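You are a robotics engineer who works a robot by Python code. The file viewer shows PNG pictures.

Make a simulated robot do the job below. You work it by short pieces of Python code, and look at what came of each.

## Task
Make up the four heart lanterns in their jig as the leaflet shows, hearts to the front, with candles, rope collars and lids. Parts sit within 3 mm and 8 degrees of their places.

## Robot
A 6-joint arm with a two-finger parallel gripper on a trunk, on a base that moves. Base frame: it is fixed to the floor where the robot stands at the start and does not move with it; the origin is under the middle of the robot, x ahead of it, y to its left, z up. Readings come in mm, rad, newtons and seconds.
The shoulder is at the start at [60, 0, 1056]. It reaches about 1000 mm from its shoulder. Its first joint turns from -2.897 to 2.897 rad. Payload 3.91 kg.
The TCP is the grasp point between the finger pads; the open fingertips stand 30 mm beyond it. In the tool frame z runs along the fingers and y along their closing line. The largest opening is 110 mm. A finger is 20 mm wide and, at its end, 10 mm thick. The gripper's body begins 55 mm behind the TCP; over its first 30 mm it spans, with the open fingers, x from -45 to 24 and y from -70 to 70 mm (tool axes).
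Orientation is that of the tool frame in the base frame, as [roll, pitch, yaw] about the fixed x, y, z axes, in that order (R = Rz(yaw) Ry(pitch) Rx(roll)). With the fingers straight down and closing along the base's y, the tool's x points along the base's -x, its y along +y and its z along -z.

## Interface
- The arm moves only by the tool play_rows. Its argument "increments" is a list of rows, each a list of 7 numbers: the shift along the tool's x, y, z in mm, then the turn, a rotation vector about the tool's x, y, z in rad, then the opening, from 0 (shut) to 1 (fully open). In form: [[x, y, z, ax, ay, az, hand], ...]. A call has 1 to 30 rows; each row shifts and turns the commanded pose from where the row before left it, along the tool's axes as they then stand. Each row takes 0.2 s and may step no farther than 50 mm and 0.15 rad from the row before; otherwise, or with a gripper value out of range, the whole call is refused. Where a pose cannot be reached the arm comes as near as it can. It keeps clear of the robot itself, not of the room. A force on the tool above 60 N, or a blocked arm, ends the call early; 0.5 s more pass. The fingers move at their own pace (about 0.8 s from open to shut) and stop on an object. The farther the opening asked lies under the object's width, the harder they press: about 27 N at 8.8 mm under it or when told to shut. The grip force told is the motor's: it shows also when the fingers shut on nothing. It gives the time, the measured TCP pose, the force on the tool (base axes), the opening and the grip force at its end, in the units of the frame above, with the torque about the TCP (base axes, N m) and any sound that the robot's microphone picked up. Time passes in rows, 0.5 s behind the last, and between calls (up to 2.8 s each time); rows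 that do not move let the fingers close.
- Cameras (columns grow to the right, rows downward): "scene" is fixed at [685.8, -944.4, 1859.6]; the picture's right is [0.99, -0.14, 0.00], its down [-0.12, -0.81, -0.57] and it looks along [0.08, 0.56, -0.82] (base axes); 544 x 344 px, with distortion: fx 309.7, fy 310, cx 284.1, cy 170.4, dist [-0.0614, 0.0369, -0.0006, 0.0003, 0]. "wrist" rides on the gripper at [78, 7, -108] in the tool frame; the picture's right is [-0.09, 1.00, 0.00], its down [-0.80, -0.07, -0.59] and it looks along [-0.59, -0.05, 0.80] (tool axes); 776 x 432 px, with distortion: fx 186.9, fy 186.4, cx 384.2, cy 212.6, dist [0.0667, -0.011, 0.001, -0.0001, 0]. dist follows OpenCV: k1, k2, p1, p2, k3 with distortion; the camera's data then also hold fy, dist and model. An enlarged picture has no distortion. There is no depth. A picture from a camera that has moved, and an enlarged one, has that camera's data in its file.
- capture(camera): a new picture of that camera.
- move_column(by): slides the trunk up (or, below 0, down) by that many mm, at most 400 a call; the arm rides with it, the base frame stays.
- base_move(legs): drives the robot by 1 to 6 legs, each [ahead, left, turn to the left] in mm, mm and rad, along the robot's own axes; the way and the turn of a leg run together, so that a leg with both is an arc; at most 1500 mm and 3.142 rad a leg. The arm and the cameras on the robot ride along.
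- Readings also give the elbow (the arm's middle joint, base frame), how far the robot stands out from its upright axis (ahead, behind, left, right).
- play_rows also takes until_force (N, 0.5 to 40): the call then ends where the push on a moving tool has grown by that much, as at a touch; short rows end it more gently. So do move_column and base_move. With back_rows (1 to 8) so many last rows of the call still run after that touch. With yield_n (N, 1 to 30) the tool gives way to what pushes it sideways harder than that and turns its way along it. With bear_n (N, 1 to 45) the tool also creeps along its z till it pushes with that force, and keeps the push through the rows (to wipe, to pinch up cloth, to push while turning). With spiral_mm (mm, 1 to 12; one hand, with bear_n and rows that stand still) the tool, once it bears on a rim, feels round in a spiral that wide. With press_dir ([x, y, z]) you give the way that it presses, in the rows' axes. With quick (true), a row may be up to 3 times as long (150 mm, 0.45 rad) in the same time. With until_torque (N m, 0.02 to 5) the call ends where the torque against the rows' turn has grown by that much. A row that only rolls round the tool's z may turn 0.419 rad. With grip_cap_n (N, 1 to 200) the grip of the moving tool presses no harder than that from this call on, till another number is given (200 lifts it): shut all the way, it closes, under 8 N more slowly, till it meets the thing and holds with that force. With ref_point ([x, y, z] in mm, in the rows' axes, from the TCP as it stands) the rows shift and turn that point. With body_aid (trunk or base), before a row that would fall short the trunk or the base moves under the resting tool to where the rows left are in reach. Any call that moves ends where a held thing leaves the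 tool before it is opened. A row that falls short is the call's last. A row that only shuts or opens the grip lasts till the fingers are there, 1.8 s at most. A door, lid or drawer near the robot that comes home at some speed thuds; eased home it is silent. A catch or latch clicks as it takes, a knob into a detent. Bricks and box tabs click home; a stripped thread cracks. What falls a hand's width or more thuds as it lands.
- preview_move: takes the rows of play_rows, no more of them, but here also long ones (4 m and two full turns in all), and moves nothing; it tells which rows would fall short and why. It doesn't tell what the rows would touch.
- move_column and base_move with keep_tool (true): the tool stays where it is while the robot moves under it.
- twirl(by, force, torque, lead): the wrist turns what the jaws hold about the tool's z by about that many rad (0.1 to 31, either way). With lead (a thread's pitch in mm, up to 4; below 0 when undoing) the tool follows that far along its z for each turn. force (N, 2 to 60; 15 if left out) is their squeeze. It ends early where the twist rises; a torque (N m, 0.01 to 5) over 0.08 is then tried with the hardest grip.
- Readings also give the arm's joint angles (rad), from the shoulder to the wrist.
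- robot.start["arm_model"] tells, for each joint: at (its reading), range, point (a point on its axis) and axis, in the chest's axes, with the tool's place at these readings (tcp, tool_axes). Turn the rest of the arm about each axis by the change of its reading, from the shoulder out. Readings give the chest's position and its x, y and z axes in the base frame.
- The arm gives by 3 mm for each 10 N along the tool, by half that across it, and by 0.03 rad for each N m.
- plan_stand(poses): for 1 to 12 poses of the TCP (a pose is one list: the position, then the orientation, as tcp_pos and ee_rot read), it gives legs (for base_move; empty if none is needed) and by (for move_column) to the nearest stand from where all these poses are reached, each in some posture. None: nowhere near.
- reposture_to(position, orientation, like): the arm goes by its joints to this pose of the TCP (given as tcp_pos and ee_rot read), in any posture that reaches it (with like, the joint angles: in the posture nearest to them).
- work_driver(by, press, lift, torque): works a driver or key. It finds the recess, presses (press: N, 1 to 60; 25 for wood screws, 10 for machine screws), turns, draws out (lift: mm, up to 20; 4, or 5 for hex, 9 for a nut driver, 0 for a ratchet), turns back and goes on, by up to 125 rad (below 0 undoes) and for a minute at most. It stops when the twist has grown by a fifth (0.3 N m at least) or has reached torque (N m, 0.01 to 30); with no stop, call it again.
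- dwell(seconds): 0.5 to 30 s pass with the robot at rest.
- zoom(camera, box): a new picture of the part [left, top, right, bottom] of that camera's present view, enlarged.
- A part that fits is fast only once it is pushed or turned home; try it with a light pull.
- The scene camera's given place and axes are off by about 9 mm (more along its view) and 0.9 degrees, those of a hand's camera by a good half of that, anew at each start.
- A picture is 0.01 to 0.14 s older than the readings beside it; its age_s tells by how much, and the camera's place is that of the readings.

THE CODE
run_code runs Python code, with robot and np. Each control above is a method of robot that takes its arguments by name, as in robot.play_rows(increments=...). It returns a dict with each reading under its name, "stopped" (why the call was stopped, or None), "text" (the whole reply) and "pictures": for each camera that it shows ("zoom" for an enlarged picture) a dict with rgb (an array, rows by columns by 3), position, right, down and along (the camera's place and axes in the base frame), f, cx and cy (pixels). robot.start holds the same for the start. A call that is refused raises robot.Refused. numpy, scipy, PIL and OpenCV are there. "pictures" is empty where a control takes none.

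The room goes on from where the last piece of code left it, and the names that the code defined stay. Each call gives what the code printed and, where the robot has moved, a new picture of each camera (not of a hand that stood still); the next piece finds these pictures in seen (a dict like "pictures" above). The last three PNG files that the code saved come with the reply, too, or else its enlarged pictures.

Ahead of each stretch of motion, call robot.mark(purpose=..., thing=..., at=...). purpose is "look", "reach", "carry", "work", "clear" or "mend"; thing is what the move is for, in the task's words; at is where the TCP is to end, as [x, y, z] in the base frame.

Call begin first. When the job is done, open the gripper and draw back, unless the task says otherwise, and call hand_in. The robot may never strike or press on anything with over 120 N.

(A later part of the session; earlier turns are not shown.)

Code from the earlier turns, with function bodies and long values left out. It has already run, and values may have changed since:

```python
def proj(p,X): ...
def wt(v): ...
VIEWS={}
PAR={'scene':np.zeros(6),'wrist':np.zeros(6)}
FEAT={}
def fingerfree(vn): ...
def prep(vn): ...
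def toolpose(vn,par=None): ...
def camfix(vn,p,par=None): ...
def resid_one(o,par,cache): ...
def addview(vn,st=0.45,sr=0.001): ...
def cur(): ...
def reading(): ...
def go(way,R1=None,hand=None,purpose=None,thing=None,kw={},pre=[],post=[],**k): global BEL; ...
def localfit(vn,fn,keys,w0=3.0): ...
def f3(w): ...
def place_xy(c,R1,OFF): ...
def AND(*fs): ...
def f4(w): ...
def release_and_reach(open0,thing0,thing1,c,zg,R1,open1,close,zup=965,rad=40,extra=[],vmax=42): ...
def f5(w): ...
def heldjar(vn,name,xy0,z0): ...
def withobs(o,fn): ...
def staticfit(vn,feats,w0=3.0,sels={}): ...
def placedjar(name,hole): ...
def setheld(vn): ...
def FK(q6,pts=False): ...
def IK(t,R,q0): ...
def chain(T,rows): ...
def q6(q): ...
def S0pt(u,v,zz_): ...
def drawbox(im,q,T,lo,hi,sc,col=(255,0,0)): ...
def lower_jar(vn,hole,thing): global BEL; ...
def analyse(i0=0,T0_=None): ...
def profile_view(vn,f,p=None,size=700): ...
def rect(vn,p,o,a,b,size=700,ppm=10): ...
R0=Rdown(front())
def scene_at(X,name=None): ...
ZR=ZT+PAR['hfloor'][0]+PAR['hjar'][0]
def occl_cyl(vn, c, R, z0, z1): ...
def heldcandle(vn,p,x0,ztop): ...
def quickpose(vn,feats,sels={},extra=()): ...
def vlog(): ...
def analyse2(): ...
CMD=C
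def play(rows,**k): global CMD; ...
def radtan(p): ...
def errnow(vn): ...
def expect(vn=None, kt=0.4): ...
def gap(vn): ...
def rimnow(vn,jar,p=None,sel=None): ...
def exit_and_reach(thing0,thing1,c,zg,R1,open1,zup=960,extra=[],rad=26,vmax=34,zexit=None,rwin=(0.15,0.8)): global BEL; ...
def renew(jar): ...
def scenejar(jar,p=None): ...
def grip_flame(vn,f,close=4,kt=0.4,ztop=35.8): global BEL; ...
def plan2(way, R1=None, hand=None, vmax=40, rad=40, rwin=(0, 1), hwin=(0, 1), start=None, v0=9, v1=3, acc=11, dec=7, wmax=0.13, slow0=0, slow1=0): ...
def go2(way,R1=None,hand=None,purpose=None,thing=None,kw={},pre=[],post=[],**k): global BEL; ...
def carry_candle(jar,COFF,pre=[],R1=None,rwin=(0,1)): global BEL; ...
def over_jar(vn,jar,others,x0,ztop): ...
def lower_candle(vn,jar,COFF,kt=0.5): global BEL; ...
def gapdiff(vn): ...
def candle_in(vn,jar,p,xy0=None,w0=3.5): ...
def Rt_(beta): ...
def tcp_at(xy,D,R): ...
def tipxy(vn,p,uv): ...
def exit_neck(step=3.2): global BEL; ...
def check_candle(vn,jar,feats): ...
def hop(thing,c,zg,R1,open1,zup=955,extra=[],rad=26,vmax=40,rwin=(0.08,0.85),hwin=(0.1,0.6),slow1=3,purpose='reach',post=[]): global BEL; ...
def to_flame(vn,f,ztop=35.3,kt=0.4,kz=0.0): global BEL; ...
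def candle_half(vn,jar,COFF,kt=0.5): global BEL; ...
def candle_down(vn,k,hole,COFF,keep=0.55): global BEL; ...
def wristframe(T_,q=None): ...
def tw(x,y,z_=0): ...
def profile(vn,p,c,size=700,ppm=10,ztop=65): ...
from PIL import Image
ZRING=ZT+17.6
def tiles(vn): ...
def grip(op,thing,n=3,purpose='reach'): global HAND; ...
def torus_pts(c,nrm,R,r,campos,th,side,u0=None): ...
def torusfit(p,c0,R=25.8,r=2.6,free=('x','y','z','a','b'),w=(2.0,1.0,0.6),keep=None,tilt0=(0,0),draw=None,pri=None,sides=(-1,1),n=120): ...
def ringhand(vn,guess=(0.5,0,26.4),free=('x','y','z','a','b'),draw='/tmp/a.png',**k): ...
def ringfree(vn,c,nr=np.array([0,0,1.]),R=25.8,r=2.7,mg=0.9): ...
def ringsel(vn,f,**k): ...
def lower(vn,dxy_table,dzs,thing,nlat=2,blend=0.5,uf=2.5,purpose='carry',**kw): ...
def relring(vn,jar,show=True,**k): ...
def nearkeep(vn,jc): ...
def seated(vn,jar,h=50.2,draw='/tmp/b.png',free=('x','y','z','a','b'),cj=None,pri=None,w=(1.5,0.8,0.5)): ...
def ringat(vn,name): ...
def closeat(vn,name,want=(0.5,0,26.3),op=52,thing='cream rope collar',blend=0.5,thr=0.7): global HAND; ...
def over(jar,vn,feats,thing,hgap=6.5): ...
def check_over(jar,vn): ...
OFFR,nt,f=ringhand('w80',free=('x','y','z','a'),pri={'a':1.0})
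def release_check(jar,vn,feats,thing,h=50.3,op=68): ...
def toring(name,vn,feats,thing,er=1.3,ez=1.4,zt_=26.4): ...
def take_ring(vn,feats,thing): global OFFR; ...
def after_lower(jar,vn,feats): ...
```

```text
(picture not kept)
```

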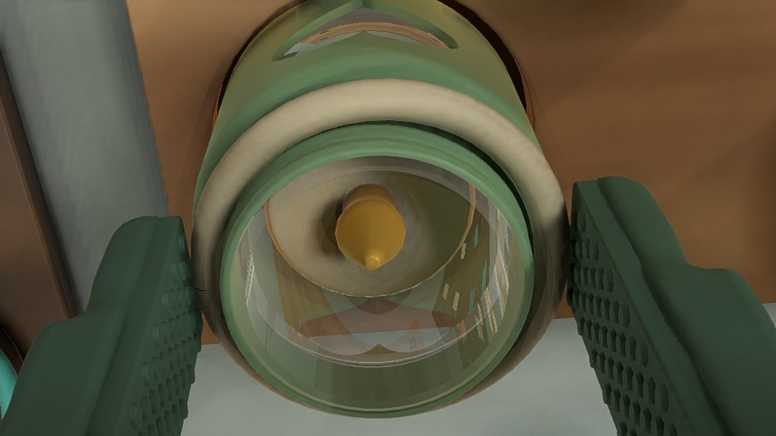

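```python
if release_check('green','w88',['orange','teal','purple'],'cream rope collar'):
    o=toring('teal','w89',['orange','purple','lidB'],'teal rope collar',er=1.0,ez=0.6,zt_=27.0)
```

```text
t 217.8 tcp [797.3, -453.6, 911.2] rot [-3.136, -0.003, -2.404] F [0.2, 0.4, -0.5] T [0.02, 0.0, 0.0] open 68.8 grip 0.0 stopped None mean force: [0.14, -0.54, 0.18]
w88 pose corr [-0.44  0.05 -0.5  -0.25  0.47 -0.04] orange:120/0.13 orange:120/0.14 teal:61/0.10 teal:63/0.18 purple:120/0.28 purple:120/0.26
w88 jar at [ 796.8  -453.51] in tool [ 0.33 -0.55 18.01]
jar moved [-1.07  0.25  0.  ]
green ring off (table) [-0.73  0.45] h 50.52 tilt [-1.5 -1. ] N 122 med 0.06
errnow [ 0.93  0.74 -0.93]
t 220.3 tcp [908.1, -503.3, 863.3] rot [-3.136, -0.004, -2.404] F [-0.1, -0.3, 0.0] T [0.01, 0.01, -0.01] open 68.8 grip 0.0 stopped None
   rows 11 err [ 2.35 -0.6  -0.6 ] mrad [-6.83 -0.8   1.11]
w89 pose corr [ 0.01 -0.29 -0.03  0.31 -0.09 -0.28] teal:120/0.18 teal:120/0.13 orange:92/0.09 orange:102/0.10 purple:120/0.14 purple:120/0.17 lidB:45/0.36
teal in tool [-0.16  2.12 25.38] errnow [ 1.78 -1.66 -0.89]
at 220 s; pictures: scene, wrist, b.png, a.png, c.png
```

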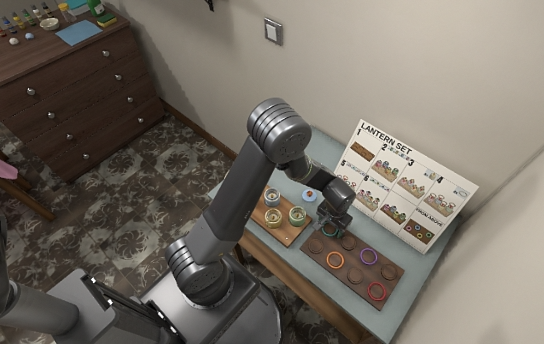

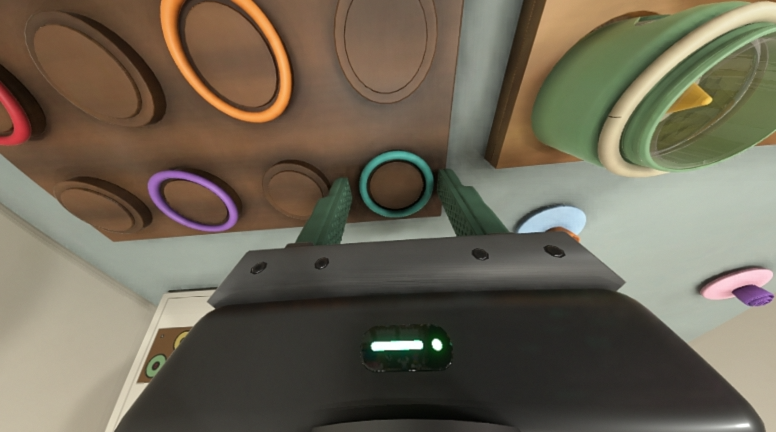

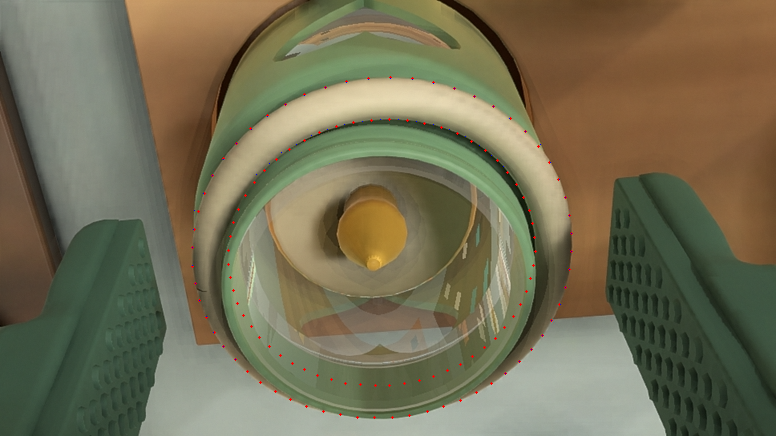

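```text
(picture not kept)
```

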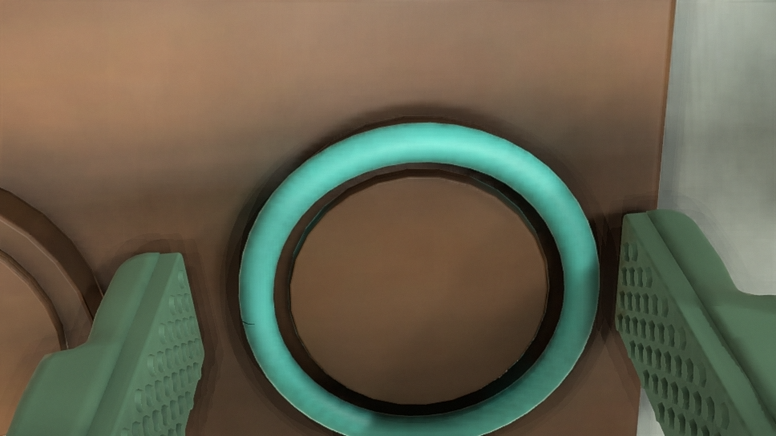

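```python
for j,k in (('green','green@w88'),('pink','pink@w73')):
    renew(j); PAR[j+'J']=PAR[k].copy()
print(FEAT['greenJ'],PAR['greenJ'])
r=closeat('w89','teal',want=(0.0,0,27.2),thing='teal rope collar',blend=0.5)
quickpose('w90',['orange','purple'],extra=[[320,135,470,219]])
OFFR,nt,f=ringhand('w90',free=('x','y','z','a'),pri={'a':1.0}); print('errnow',errnow('w90')[0])
```

```text
{'xy': 'greenJ', 'z': ['zt', 'hfloor', 'hjar'], 'R': 'Rrim'} [ 796.8  -453.51]
step [-0.64  1.01 -1.36]
t 221.3 tcp [907.7, -503.5, 864.3] rot [-3.14, -0.004, -2.401] F [0.4, -1.0, -0.6] T [0.02, 0.01, 0.01] open 56.3 grip 13.2 stopped None mean force: [-0.37, 0.1, 0.44]
w90 pose corr [ 0.49  0.45 -0.4   0.27 -0.4  -0.41] orange:92/0.11 orange:102/0.13 purple:120/0.16 purple:120/0.17
w90 ring in tool [ 0.27 -0.06 25.72] normal in tool [-0. -0. -1.] tilt [-0.4  0. ] R,r [25.8  2.6] N 215 med 0.13
errnow [ 1.38 -1.47 -1.13]
at 221 s; pictures: scene, wrist, a.png, a.png
```

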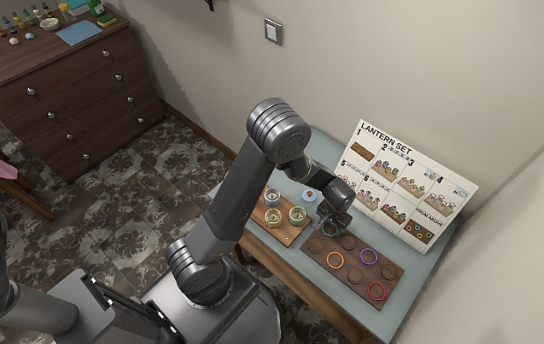

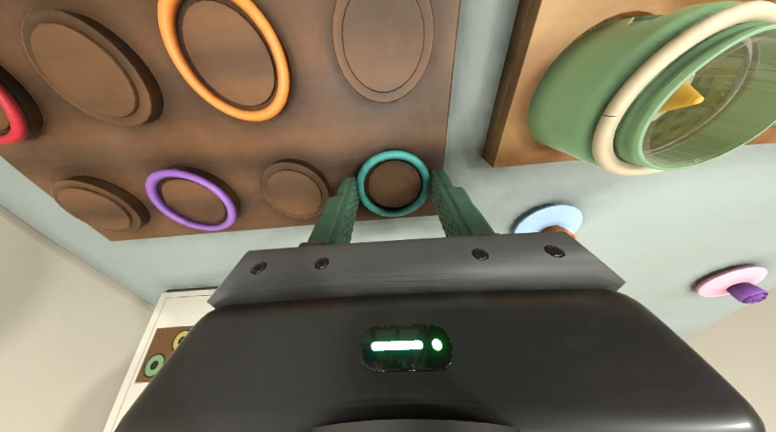

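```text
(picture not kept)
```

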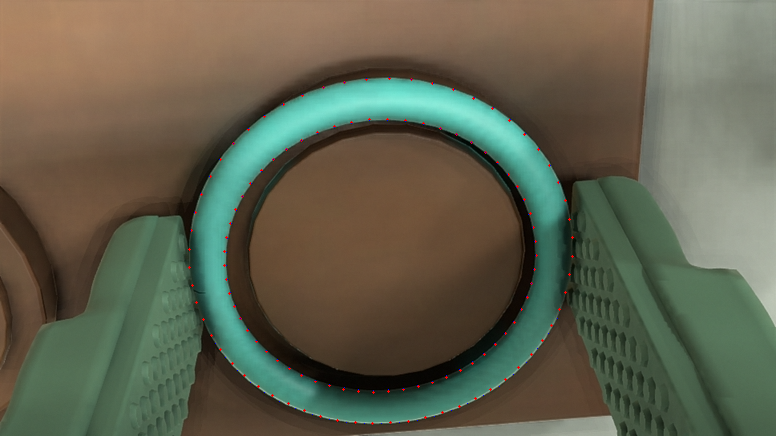

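```python
OFFR=np.array([0.15,-0.06,26.0]); BIAS=np.array([0.5,-0.1,0.])
d,f=over('yellow','w91',['lidY','orange','purple'],'teal rope collar',hgap=6)
```

```text
t 223.9 tcp [709.9, -451.5, 924.1] rot [-3.138, -0.002, -2.401] F [0.0, 0.3, 0.8] T [0.0, -0.01, 0.01] open 56.3 grip 13.4 stopped None
   rows 12 err [-1.31 -0.88 -0.27] mrad [-4.   -0.94  4.11]
w91 pose corr [ 0.29 -0.01 -0.6   0.11  0.48 -0.79] lidY:76/0.14 orange:120/0.11 orange:120/0.21 purple:84/0.30 purple:87/0.32
w91 ring in tool [ 0.23 -0.05 25.8 ] normal in tool [-0.01 -0.   -1.  ] tilt [-0.5 -0.1] R,r [25.8  2.6] N 215 med 0.09
ring - stored jar (table) [-0.37 -1.59] ring h 64.78 errnow [-1.05  0.11 -1.42] tool-CMD (table) [-0.14 -1.05 -1.42]
w91 jar at [ 711.91 -450.53] in tool [-2.09 -0.76 30.58]
ring - seen jar [-0.71 -2.32]
at 224 s; pictures: scene, wrist, a.png, a.png, b.png
```

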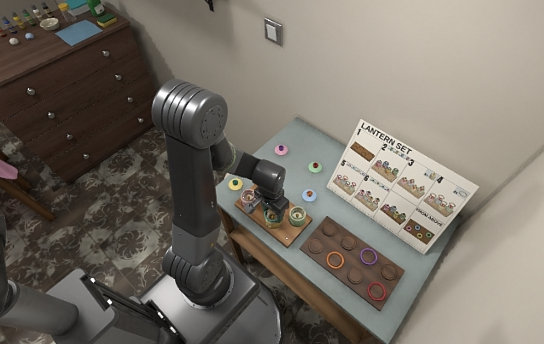

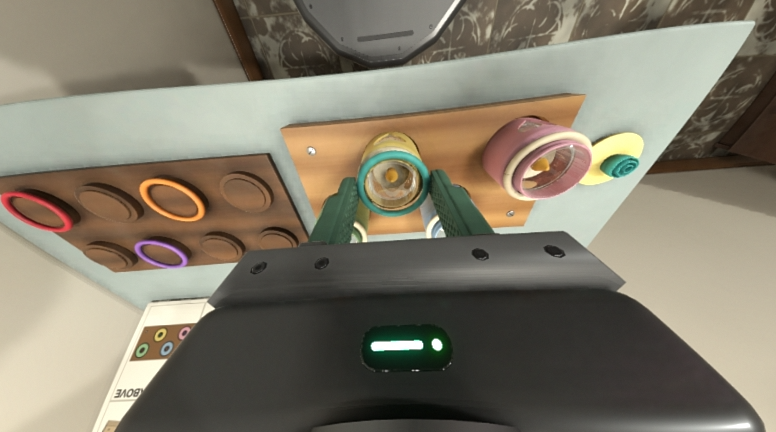

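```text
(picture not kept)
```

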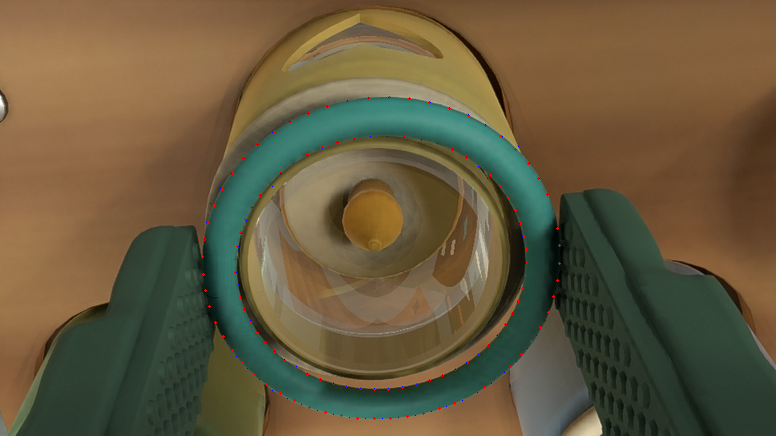

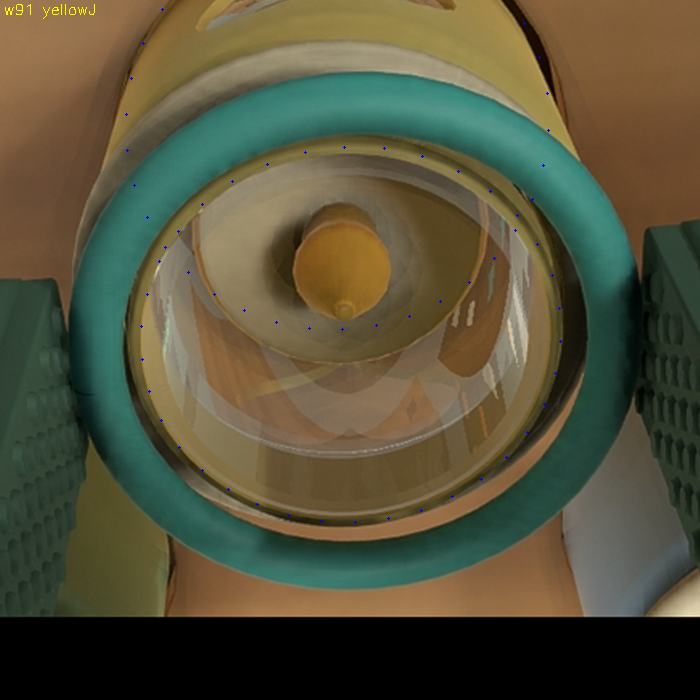

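```python
r=lower('w91',(0.6,1.55),[0.4,1,1.5,1.5,1.5,1.2,1,1,1,1,1],'teal rope collar',nlat=1,uf=3.0,blend=0.45)
hh=after_lower('yellow','w92',['lidY','orange','purple'])
ps=scene_at(np.r_[PAR['yellowJ'],ZR-10]); u,v=proj(camfix('S0',ps),np.r_[PAR['yellowJ'],ZR-10])[0]
Image.fromarray(ps['rgb']).crop((int(u)-80,int(v)-70,int(u)+80,int(v)+70)).resize((640,560),Image.BICUBIC).save('/tmp/d.png')
```

```text
lateral cmd (table) [0.53 0.96]
t 226.2 tcp [713.3, -451.1, 916.5] rot [-3.138, -0.004, -2.401] F [0.1, -0.5, 1.4] T [-0.02, 0.0, 0.0] open 56.3 grip 13.1 stopped stopped in row 9: the force on the tool changed by as much as was asked; the commanded pose now lies on the row's line, as far along as the tool got
w92 pose corr [-0.55 -0.19 -0.84  0.45  1.08 -1.37] lidY:86/0.11 orange:120/0.09 orange:120/0.24 purple:85/0.39 purple:88/0.33
ring h by hand 56.57 tool-CMD [ 0.95  0.48 -1.57] ring-jar [1.23 0.96]
at 226 s; pictures: scene, wrist, a.png, b.png, d.png
```

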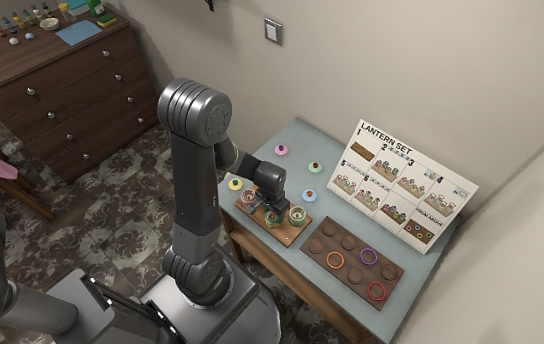

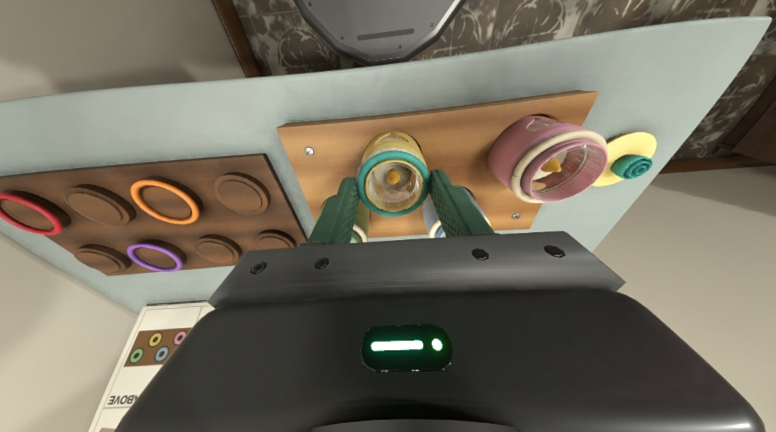

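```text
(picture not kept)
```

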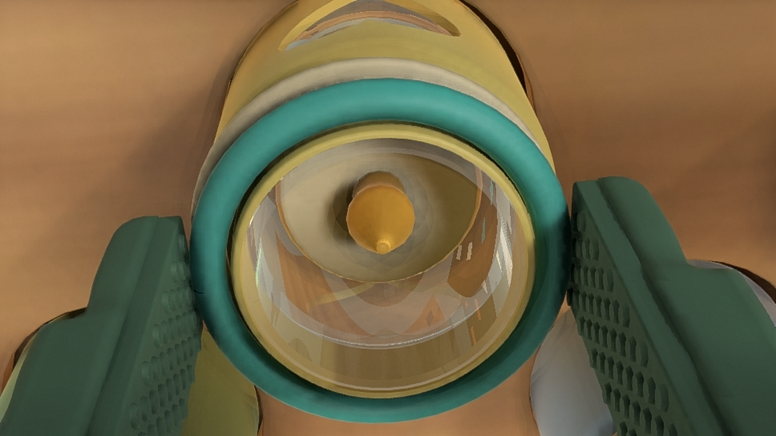

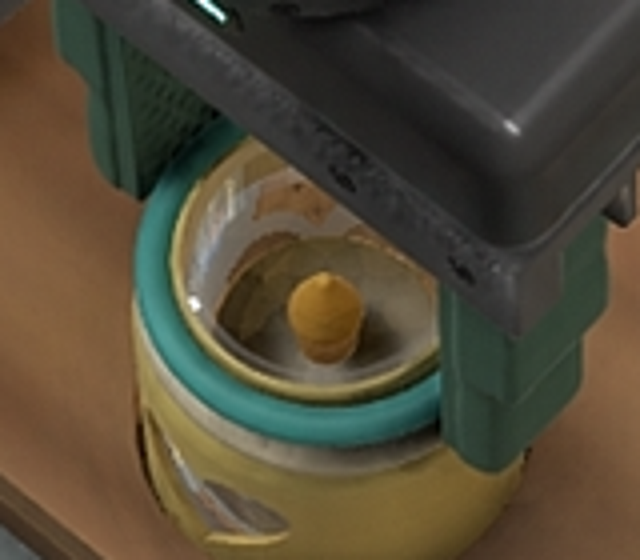

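```python
BIAS=np.array([0.3,-0.1,0.])
if release_check('yellow','w93',['lidY','orange','purple'],'teal rope collar',h=55.6):
    o=toring('orange','w94',['purple','red'],'orange rope collar',er=0.8,ez=0.0,zt_=27.0)
```

```text
t 227.0 tcp [712.9, -451.1, 916.1] rot [-3.138, -0.004, -2.401] F [-0.2, 0.1, 0.9] T [0.02, -0.01, 0.0] open 68.1 grip 0.1 stopped None mean force: [-0.12, -0.26, 0.67]
w93 pose corr [-0.6  -0.34 -0.88  0.33  1.08 -1.26] lidY:85/0.12 orange:120/0.10 orange:120/0.26 purple:84/0.37 purple:87/0.34
w93 jar at [ 711.7  -451.32] in tool [ 0.69  0.19 22.17]
jar moved [0.79 0.04 0.  ]
yellow ring off (table) [-0.09  0.43] h 56.01 tilt [-0.6  2.3] N 155 med 0.05
errnow [ 0.13 -0.75 -1.97]
t 230.3 tcp [902.6, -616.6, 863.8] rot [-3.14, -0.004, -2.401] F [-0.1, 0.4, -0.5] T [0.01, 0.02, -0.01] open 68.1 grip 0.0 stopped None
   rows 14 err [ 2.22  0.5  -0.7 ] mrad [-3.87  1.89  4.11]
w94 pose corr [-0.26 -0.16  0.09 -0.09 -0.1  -0.58] orange:120/0.16 orange:120/0.13 red:120/0.08 red:120/0.23
orange in tool [ 0.8   1.15 26.13] errnow [ 2.45 -0.16 -0.75]
at 230 s; pictures: scene, wrist, b.png, a.png, c.png
```

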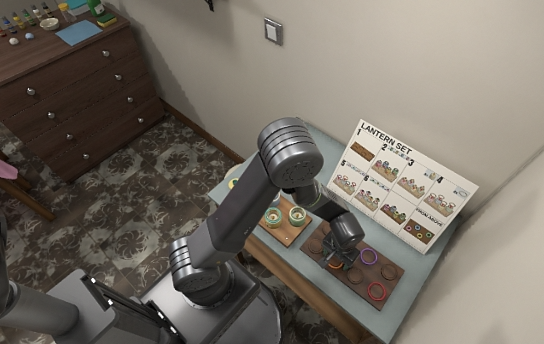

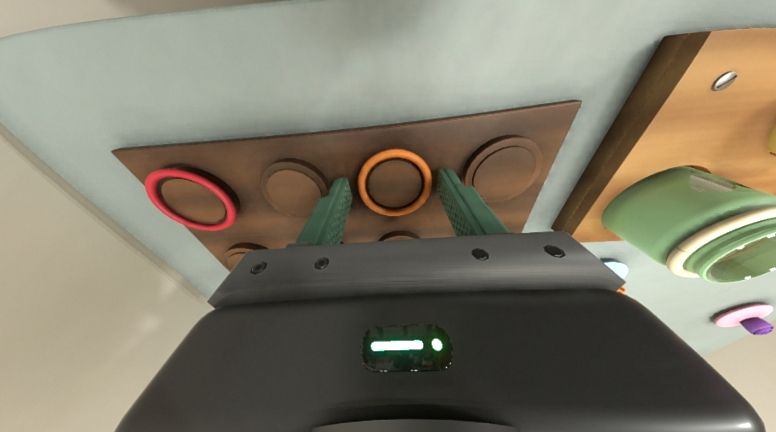

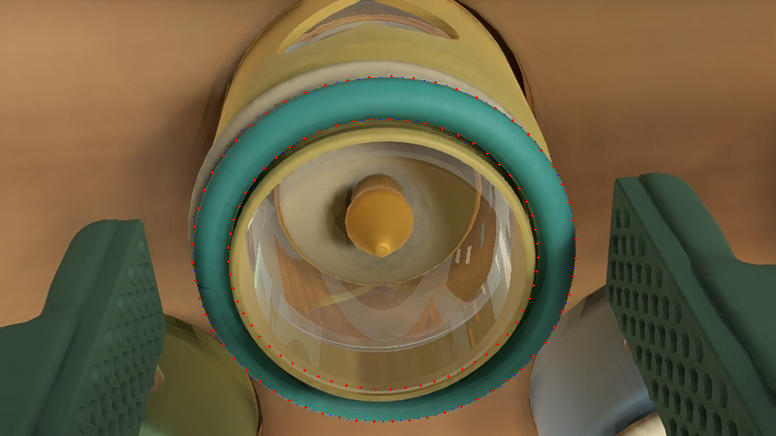

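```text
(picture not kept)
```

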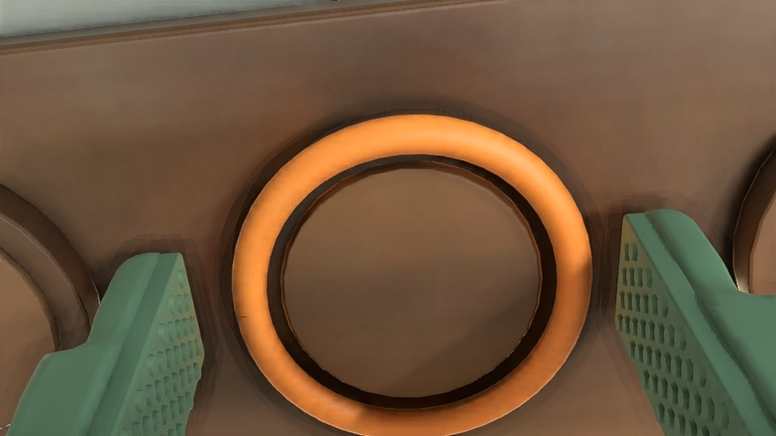

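```python
renew('yellow'); PAR['yellowJ']=PAR['yellow@w93'].copy()
PAR['blueJ']=0.5*(PAR['blueJ']+PAR['blue@w78'])
if take_ring('w95',['red'],'orange rope collar'):
    d,f=over('blue','w96',['lidY','greenJ','purple'],'orange rope collar',hgap=6.5)
```

```text
t 231.5 tcp [903.5, -616.5, 864.4] rot [-3.137, 0.001, -2.404] F [0.4, 0.3, 0.7] T [0.01, 0.02, -0.02] open 56.4 grip 13.4 stopped None mean force: [-0.06, -0.13, -0.22]
w95 pose corr [-0.44 -0.37 -0.3   0.06  0.23 -0.45] red:120/0.10 red:119/0.19
w95 ring in tool [ 1.42 -0.06 25.06] normal in tool [-0.01 -0.   -1.  ] tilt [-0.3  0. ] R,r [25.8  2.6] N 214 med 0.13
errnow [ 2.7   0.54 -0.06]
t 234.8 tcp [717.1, -363.4, 922.6] rot [-3.137, -0.001, -2.404] F [0.6, 0.1, 0.3] T [0.01, 0.02, 0.01] open 56.4 grip 13.4 stopped None
   rows 15 err [-0.15  0.84 -1.33] mrad [-4.07 -2.35  1.1 ]
w96 pose corr [-0.13  0.08 -0.26 -0.21 -0.21 -0.46] lidY:118/0.25 greenJ:113/0.12 purple:120/0.40 purple:120/0.33
w96 ring in tool [ 1.32 -0.06 25.12] normal in tool [-0.01 -0.   -1.  ] tilt [-0.5 -0.2] R,r [25.8  2.6] N 214 med 0.08
ring - stored jar (table) [-0.74  0.46] ring h 64.88 errnow [ 0.63  0.5  -1.56] tool-CMD (table) [-0.59  0.55 -1.56]
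w96 jar at [ 717.59 -364.84] in tool [ 0.51 -1.39 30.01]
ring - seen jar [-1.35 -0.81]
at 235 s; pictures: scene, wrist, a.png, a.png, b.png
```

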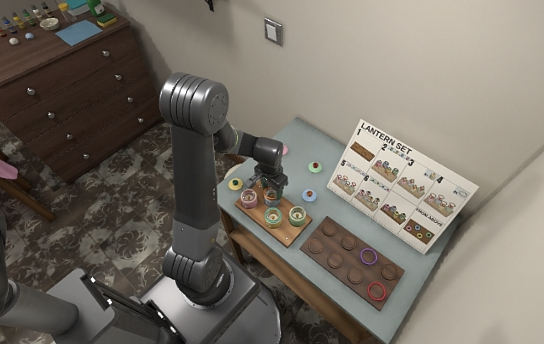

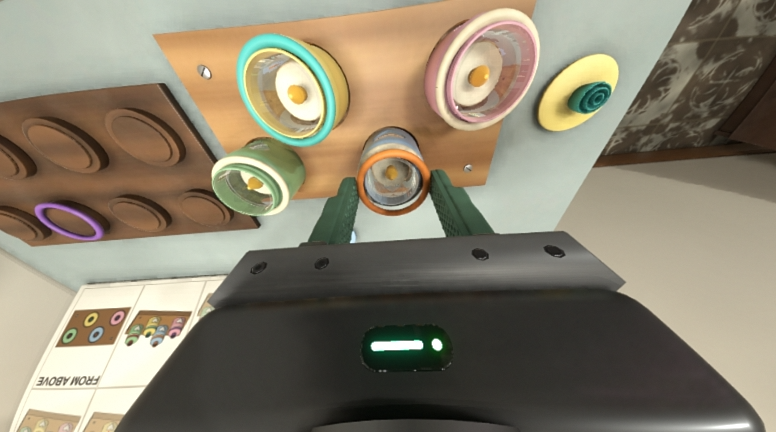

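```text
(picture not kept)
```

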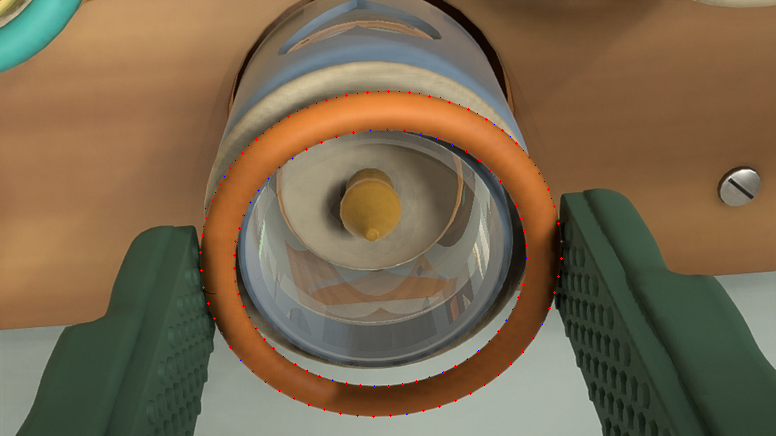

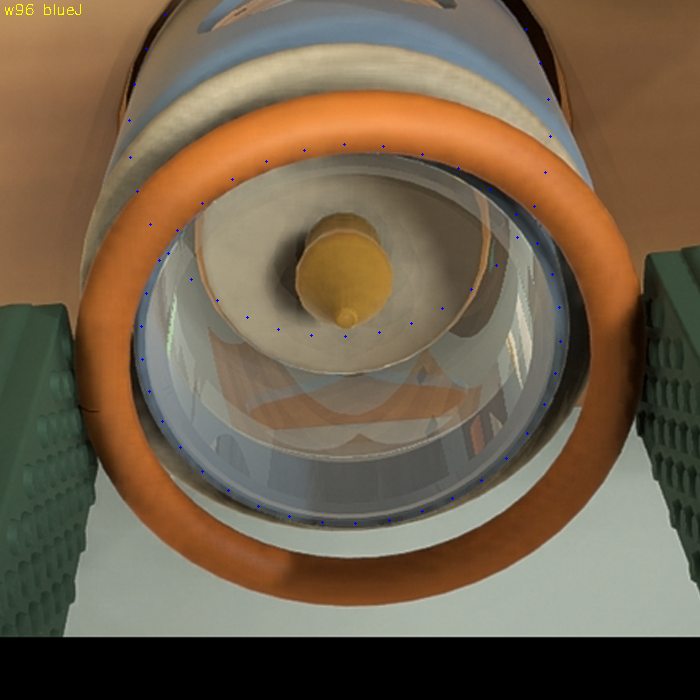

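```python
OFFR=np.array([0.75,-0.1,26.1])
r=lower('w96',(0.7,-0.95),[0.4,1,1.5,1.5,1.5,1.2,1,1,1,1,1],'orange rope collar',nlat=1,uf=3.0,blend=0.65)
hh=after_lower('blue','w97',['lidY','greenJ','purple'])
```

```text
lateral cmd (table) [ 0.44 -0.8 ]
t 237.0 tcp [715.4, -365.0, 915.3] rot [-3.137, -0.001, -2.404] F [-1.5, -0.7, 1.3] T [-0.09, 0.0, -0.01] open 56.4 grip 13.7 stopped stopped in row 8: the force on the tool changed by as much as was asked; the commanded pose now lies on the row's line, as far along as the tool got
w97 pose corr [ 0.12 -0.01 -0.95 -0.1  -0.13 -0.48] lidY:118/0.26 greenJ:111/0.09 purple:120/0.41 purple:118/0.34
ring h by hand 56.26 tool-CMD [-0.78 -0.57 -0.55] ring-jar [-0.44 -0.89]
at 237 s; pictures: scene, wrist, a.png, b.png
```

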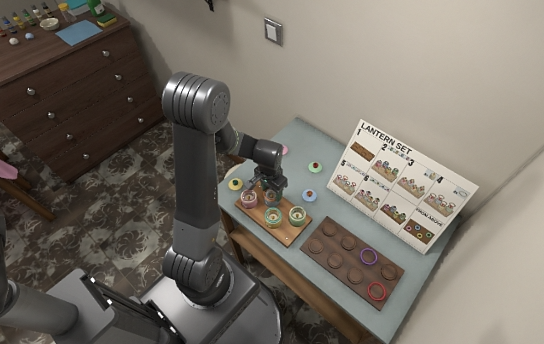

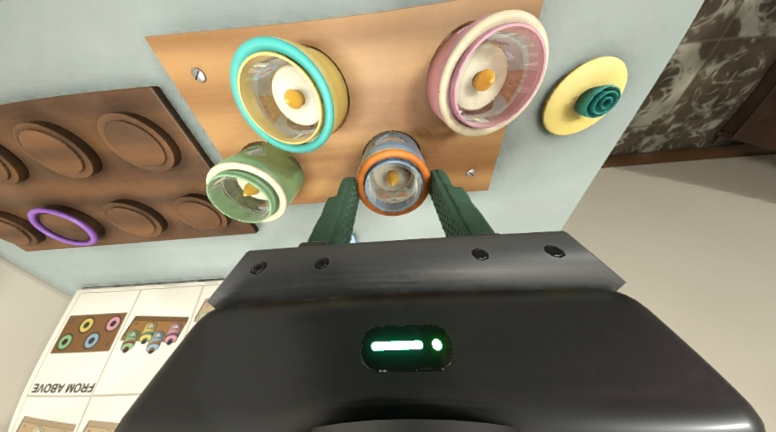

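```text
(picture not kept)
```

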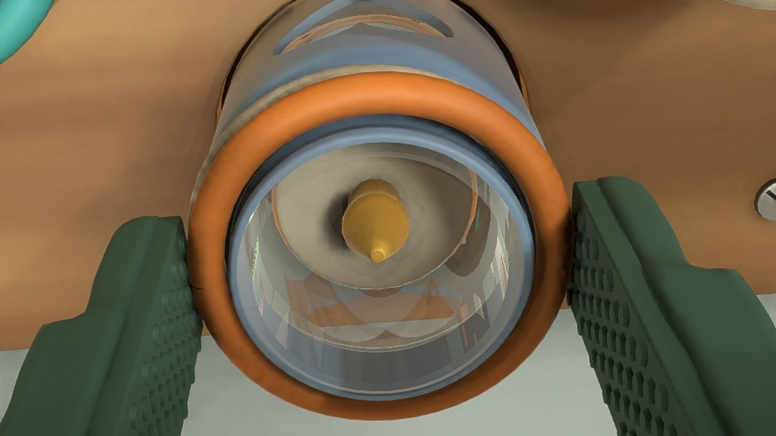

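```python
if release_check('blue','w98',['lidY','greenJ','purple'],'orange rope collar',h=56.2):
    o=toring('purple','w99',['red','lidB'],'purple rope collar',er=1.5,ez=0.3,zt_=27.0)
```

```text
t 237.7 tcp [715.6, -365.2, 915.8] rot [-3.136, -0.001, -2.403] F [-1.3, -0.1, -0.3] T [0.0, 0.02, 0.0] open 68.3 grip 0.1 stopped None mean force: [0.23, -0.17, 0.37]
w98 pose corr [ 0.54  0.46 -0.93  0.35  0.08  0.3 ] lidY:118/0.27 greenJ:111/0.12 purple:120/0.41 purple:119/0.34
w98 jar at [ 715.33 -365.43] in tool [ 0.65  0.21 22.86]
jar moved [-0.47 -0.81  0.  ]
blue ring off (table) [ 0.34 -0.61] h 55.73 tilt [-0.6  2. ] N 157 med 0.04
errnow [-0.5   0.57 -0.05]
t 242.2 tcp [1013.5, -620.4, 864.0] rot [-3.136, -0.001, -2.403] F [0.1, 0.8, -0.2] T [-0.02, 0.01, 0.0] open 68.3 grip 0.1 stopped None
   rows 17 err [-0.76 -0.57 -0.2 ] mrad [-4.81 -3.02  2.11]
w99 pose corr [ 0.35 -0.33 -0.51  1.06  0.45 -0.55] purple:120/0.16 purple:120/0.13 red:97/0.08 red:120/0.10 lidB:74/0.06
purple in tool [-2.34 -0.44 26.34] errnow [-0.37 -0.8  -0.24]
at 242 s; pictures: scene, wrist, b.png, a.png, c.png
```

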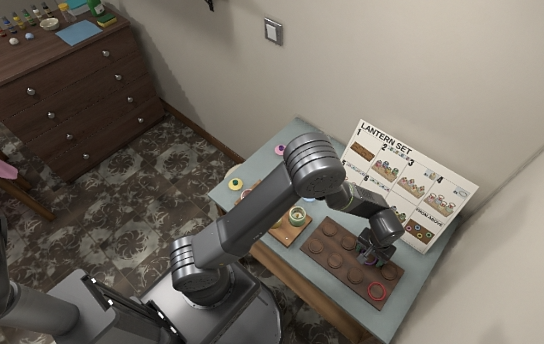

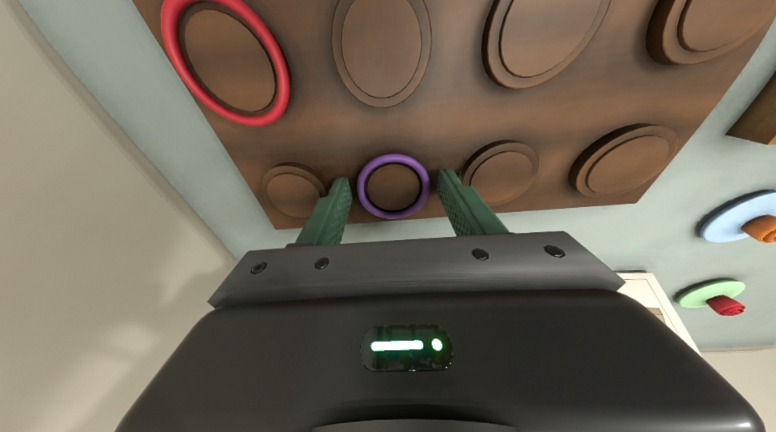

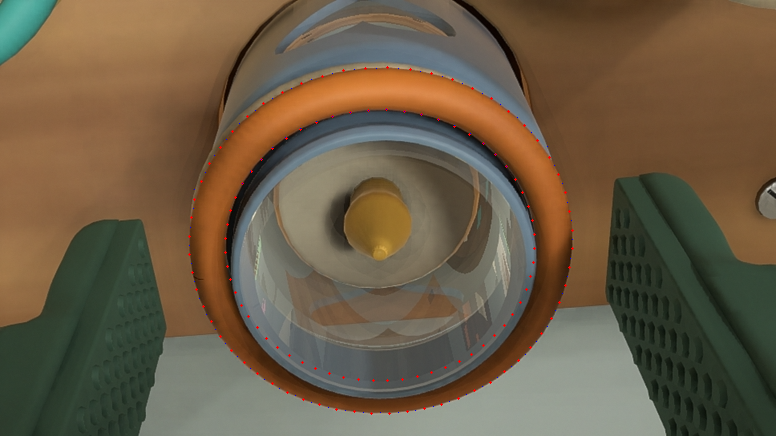

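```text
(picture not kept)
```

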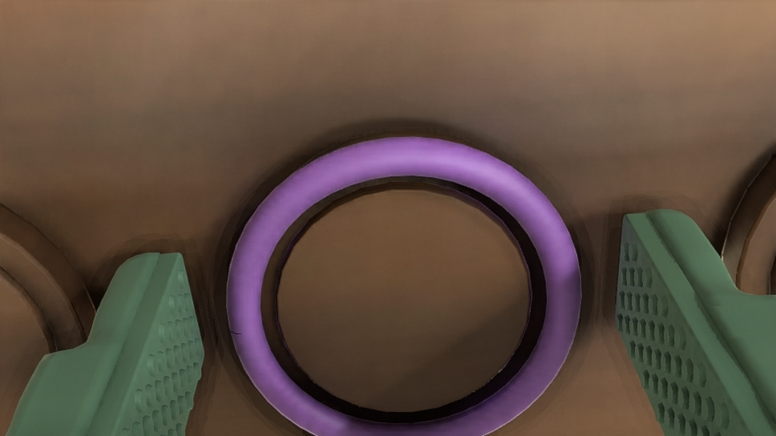

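```python
renew('blue'); PAR['blueJ']=PAR['blue@w98'].copy()
ok=take_ring('w100',['red','lidB'],'purple rope collar')
tp,tR=toolpose('w100'); zs=tp[2]-ZRING; print('z by static',zs)
OFFR,_,f=ringhand('w100',guess=(OFFR[0],0,0.5*(zs+OFFR[2])),free=('x','y','R','r'))
if ok:
    d,f=over('pink','w101',['lidY','red'],'purple rope collar',hgap=7)
```

```text
t 243.3 tcp [1014.0, -619.4, 865.8] rot [-3.139, -0.005, -2.405] F [0.0, 0.0, -0.4] T [0.01, 0.03, -0.01] open 56.5 grip 13.6 stopped None mean force: [-0.18, 0.07, 0.22]
w100 pose corr [-0.48 -0.33 -0.66  0.23  0.16  0.38] red:97/0.09 red:120/0.10 lidB:76/0.07
w100 ring in tool [-2.29 -0.04 26.53] normal in tool [-0.01 -0.   -1.  ] tilt [-0.8  0. ] R,r [25.8  2.6] N 208 med 0.13
errnow [-0.47 -0.27  0.74]
z by static 27.435447370933048
w100 ring in tool [-2.55 -0.05 26.98] normal in tool [ 0. -0. -1.] tilt [0. 0.] R,r [25.83  2.75] N 206 med 0.06
t 248.1 tcp [628.3, -361.6, 925.5] rot [-3.139, -0.003, -2.405] F [0.8, -0.2, 0.3] T [-0.04, -0.03, 0.01] open 56.5 grip 13.5 stopped None
   rows 19 err [-1.45  1.31 -0.86] mrad [-3.94  0.48  0.11]
not seen red
w101 pose corr [ 0.68 -0.03 -0.05  0.01 -0.39 -0.31] lidY:97/0.14
w101 ring in tool [-2.4  -0.02 26.54] normal in tool [-0.01 -0.   -1.  ] tilt [-0.7  0. ] R,r [25.8  2.6] N 216 med 0.09
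ring - stored jar (table) [-1.34 -0.87] ring h 66.28 errnow [-0.02  1.23 -1.15] tool-CMD (table) [-1.15 -0.45 -1.15]
w101 jar at [ 632.13 -360.98] in tool [-3.8  -1.47 32.82]
ring - seen jar [-1.46 -1.38]
at 248 s; pictures: scene, wrist, a.png, a.png, b.png
```

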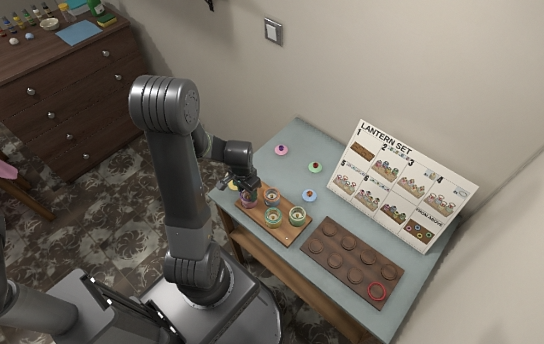

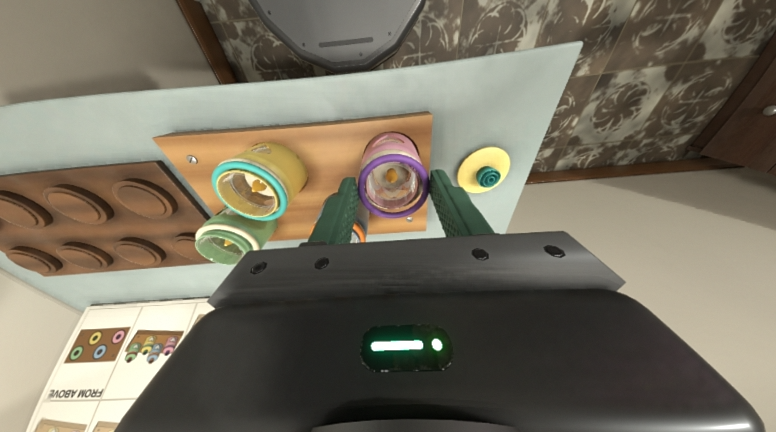

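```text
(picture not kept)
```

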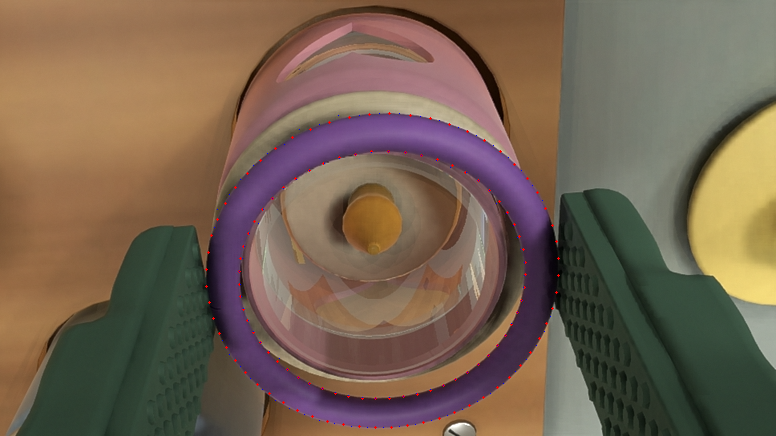

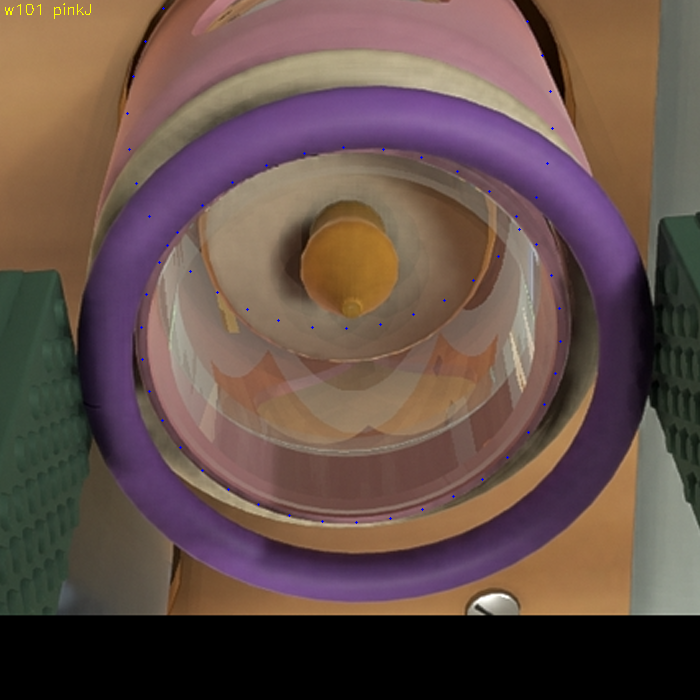

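```python
BIAS=np.array([0.,0.,0.])
r=lower('w101',(1.25,0.6),[0.6,1.2,1.5,1.5,1.5,1.5,1.2,1,1,1,1,1],'purple rope collar',nlat=1,uf=3.0,blend=1.0)
hh=after_lower('pink','w102',['lidY','yellowJ'][:1])
```

```text
lateral cmd (table) [0.56 0.32]
t 250.6 tcp [629.5, -363.7, 914.7] rot [-3.139, -0.003, -2.405] F [0.5, 1.1, 1.2] T [0.06, -0.01, 0.0] open 56.5 grip 13.5 stopped stopped in row 10: the force on the tool changed by as much as was asked; the commanded pose now lies on the row's line, as far along as the tool got
w102 pose corr [-0.06  0.21  0.26  0.31  0.06 -0.02] lidY:93/0.11
ring h by hand 55.66 tool-CMD [-0.05 -0.79  0.3 ] ring-jar [ 0.32 -0.73]
at 251 s; pictures: scene, wrist, a.png, b.png
```

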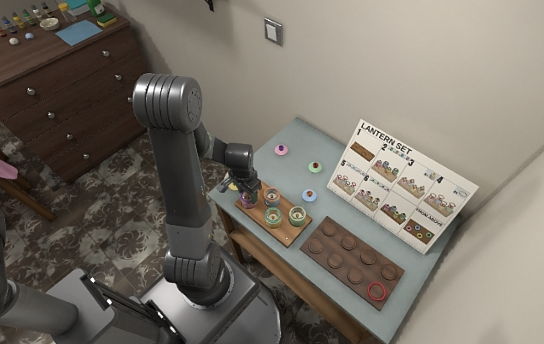

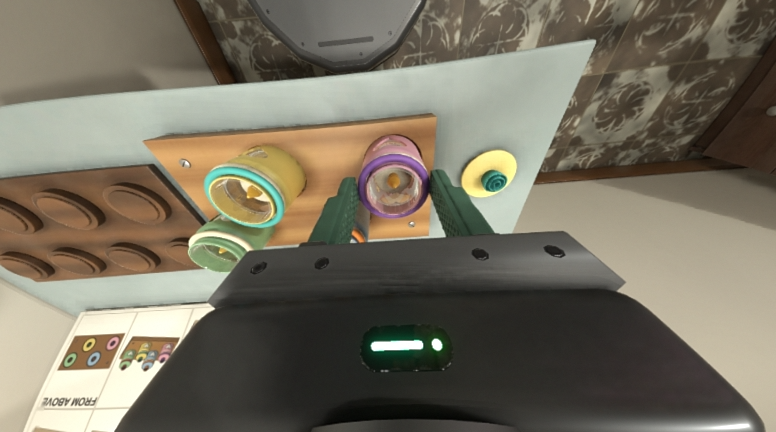

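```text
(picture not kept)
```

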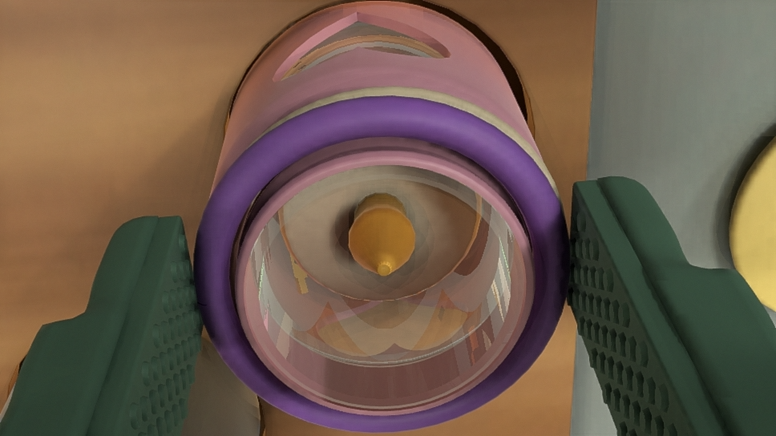

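```python
if release_check('pink','w103',['lidY'],'purple rope collar',h=55.8):
    o=toring('red','w104',['lidB'],'red rope collar',er=0.7,ez=0.5,zt_=26.8)
```

```text
t 251.3 tcp [630.5, -363.5, 915.1] rot [-3.139, -0.003, -2.405] F [-0.4, 0.0, -0.5] T [0.01, -0.01, -0.03] open 68.5 grip 0.0 stopped None mean force: [-0.19, 0.07, 1.12]
w103 pose corr [ 0.35 -0.34 -0.27 -0.24 -0.25 -0.09] lidY:86/0.12
w103 jar at [ 631.35 -361.62] in tool [-1.9   0.6  22.63]
jar moved [ 0.07 -0.5   0.  ]
pink ring off (table) [0.56 0.35] h 55.70 tilt [-0.9 -1.1] N 150 med 0.07
errnow [-0.05 -0.34  0.29]
t 256.5 tcp [1010.6, -732.9, 867.5] rot [-3.135, 0.0, -2.404] F [0.4, 0.6, -0.3] T [0.0, 0.0, 0.01] open 68.5 grip 0.1 stopped None
   rows 21 err [1.18 1.21 3.7 ] mrad [-4.88 -4.43  1.1 ]
w104 pose corr [ 0.42 -0.18 -1.2  -2.42 -1.06 -0.1 ] red:120/0.15 red:120/0.18 lidB:31/0.40
red in tool [ 0.79  0.18 29.86] errnow [1.15 0.72 3.68]
at 257 s; pictures: scene, wrist, b.png, a.png, c.png
```

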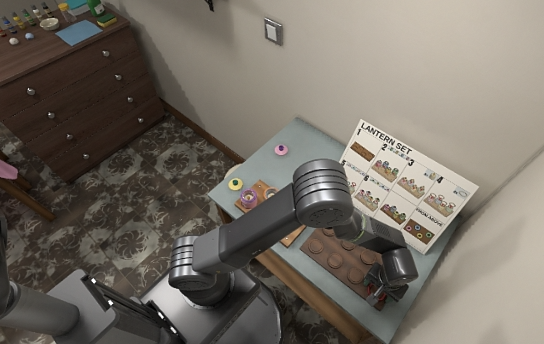

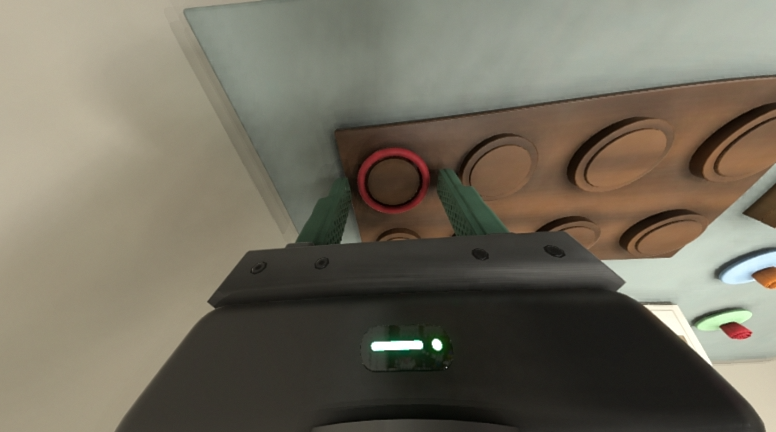

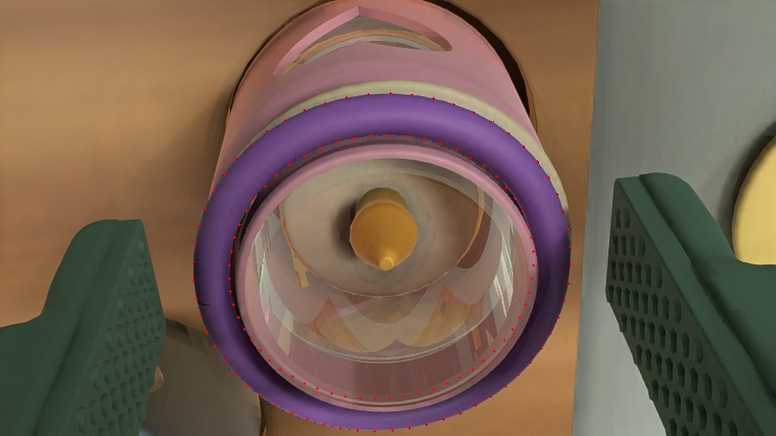

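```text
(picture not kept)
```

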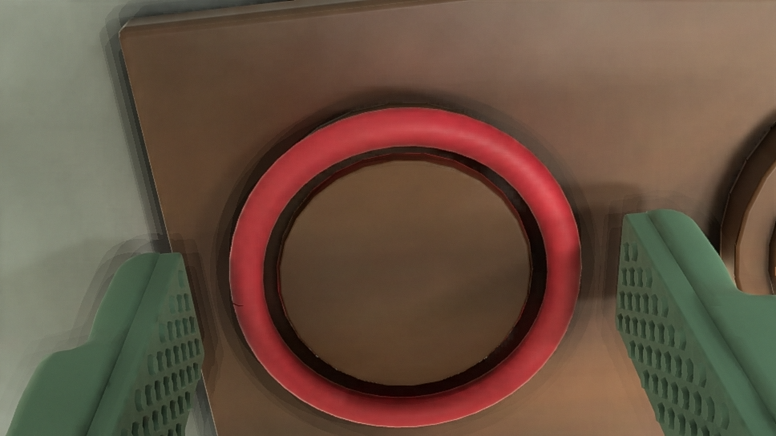

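```python
renew('pink'); PAR['pinkJ']=PAR['pink@w103'].copy()
robot.mark(purpose='reach',thing='red rope collar',at=[float(x) for x in np.r_[PAR['red'],ZRING+26.8]])
r=play([[0.2,0,1.7,0,0,0,65/110.],[0.1,0,1.0,0,0,0,63/110.]]); HAND=63
quickpose('w105',['red'],extra=[[320,135,470,219]])
o=ringat('w105','red')
```

```text
t 257.4 tcp [1012.3, -734.1, 865.1] rot [-3.137, 0.0, -2.404] F [-0.3, 0.0, -0.8] T [-0.03, 0.01, 0.04] open 63.2 grip 0.0 stopped None
w105 pose corr [-0.12 -0.05 -0.5  -0.01  0.02  0.  ] red:120/0.21 red:120/0.12
red in tool [ 0.31  0.58 26.93] errnow [1.46 0.23 3.45]
at 257 s; pictures: scene, wrist, a.png
```

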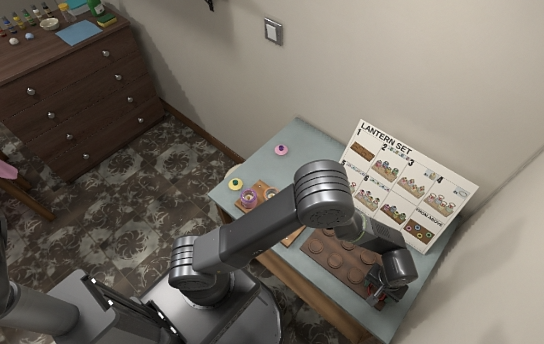

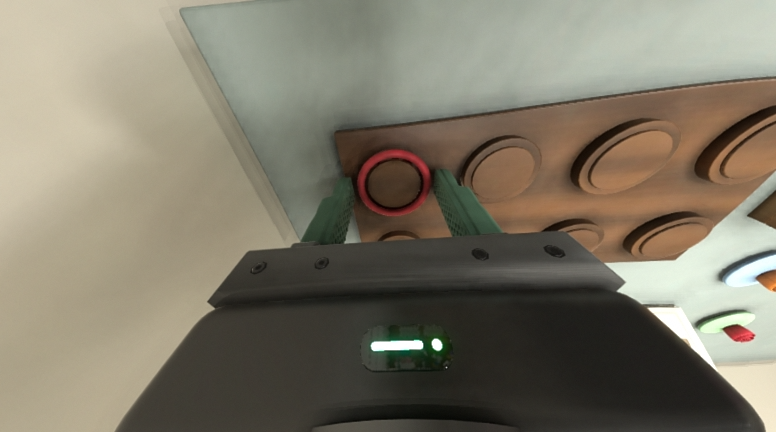

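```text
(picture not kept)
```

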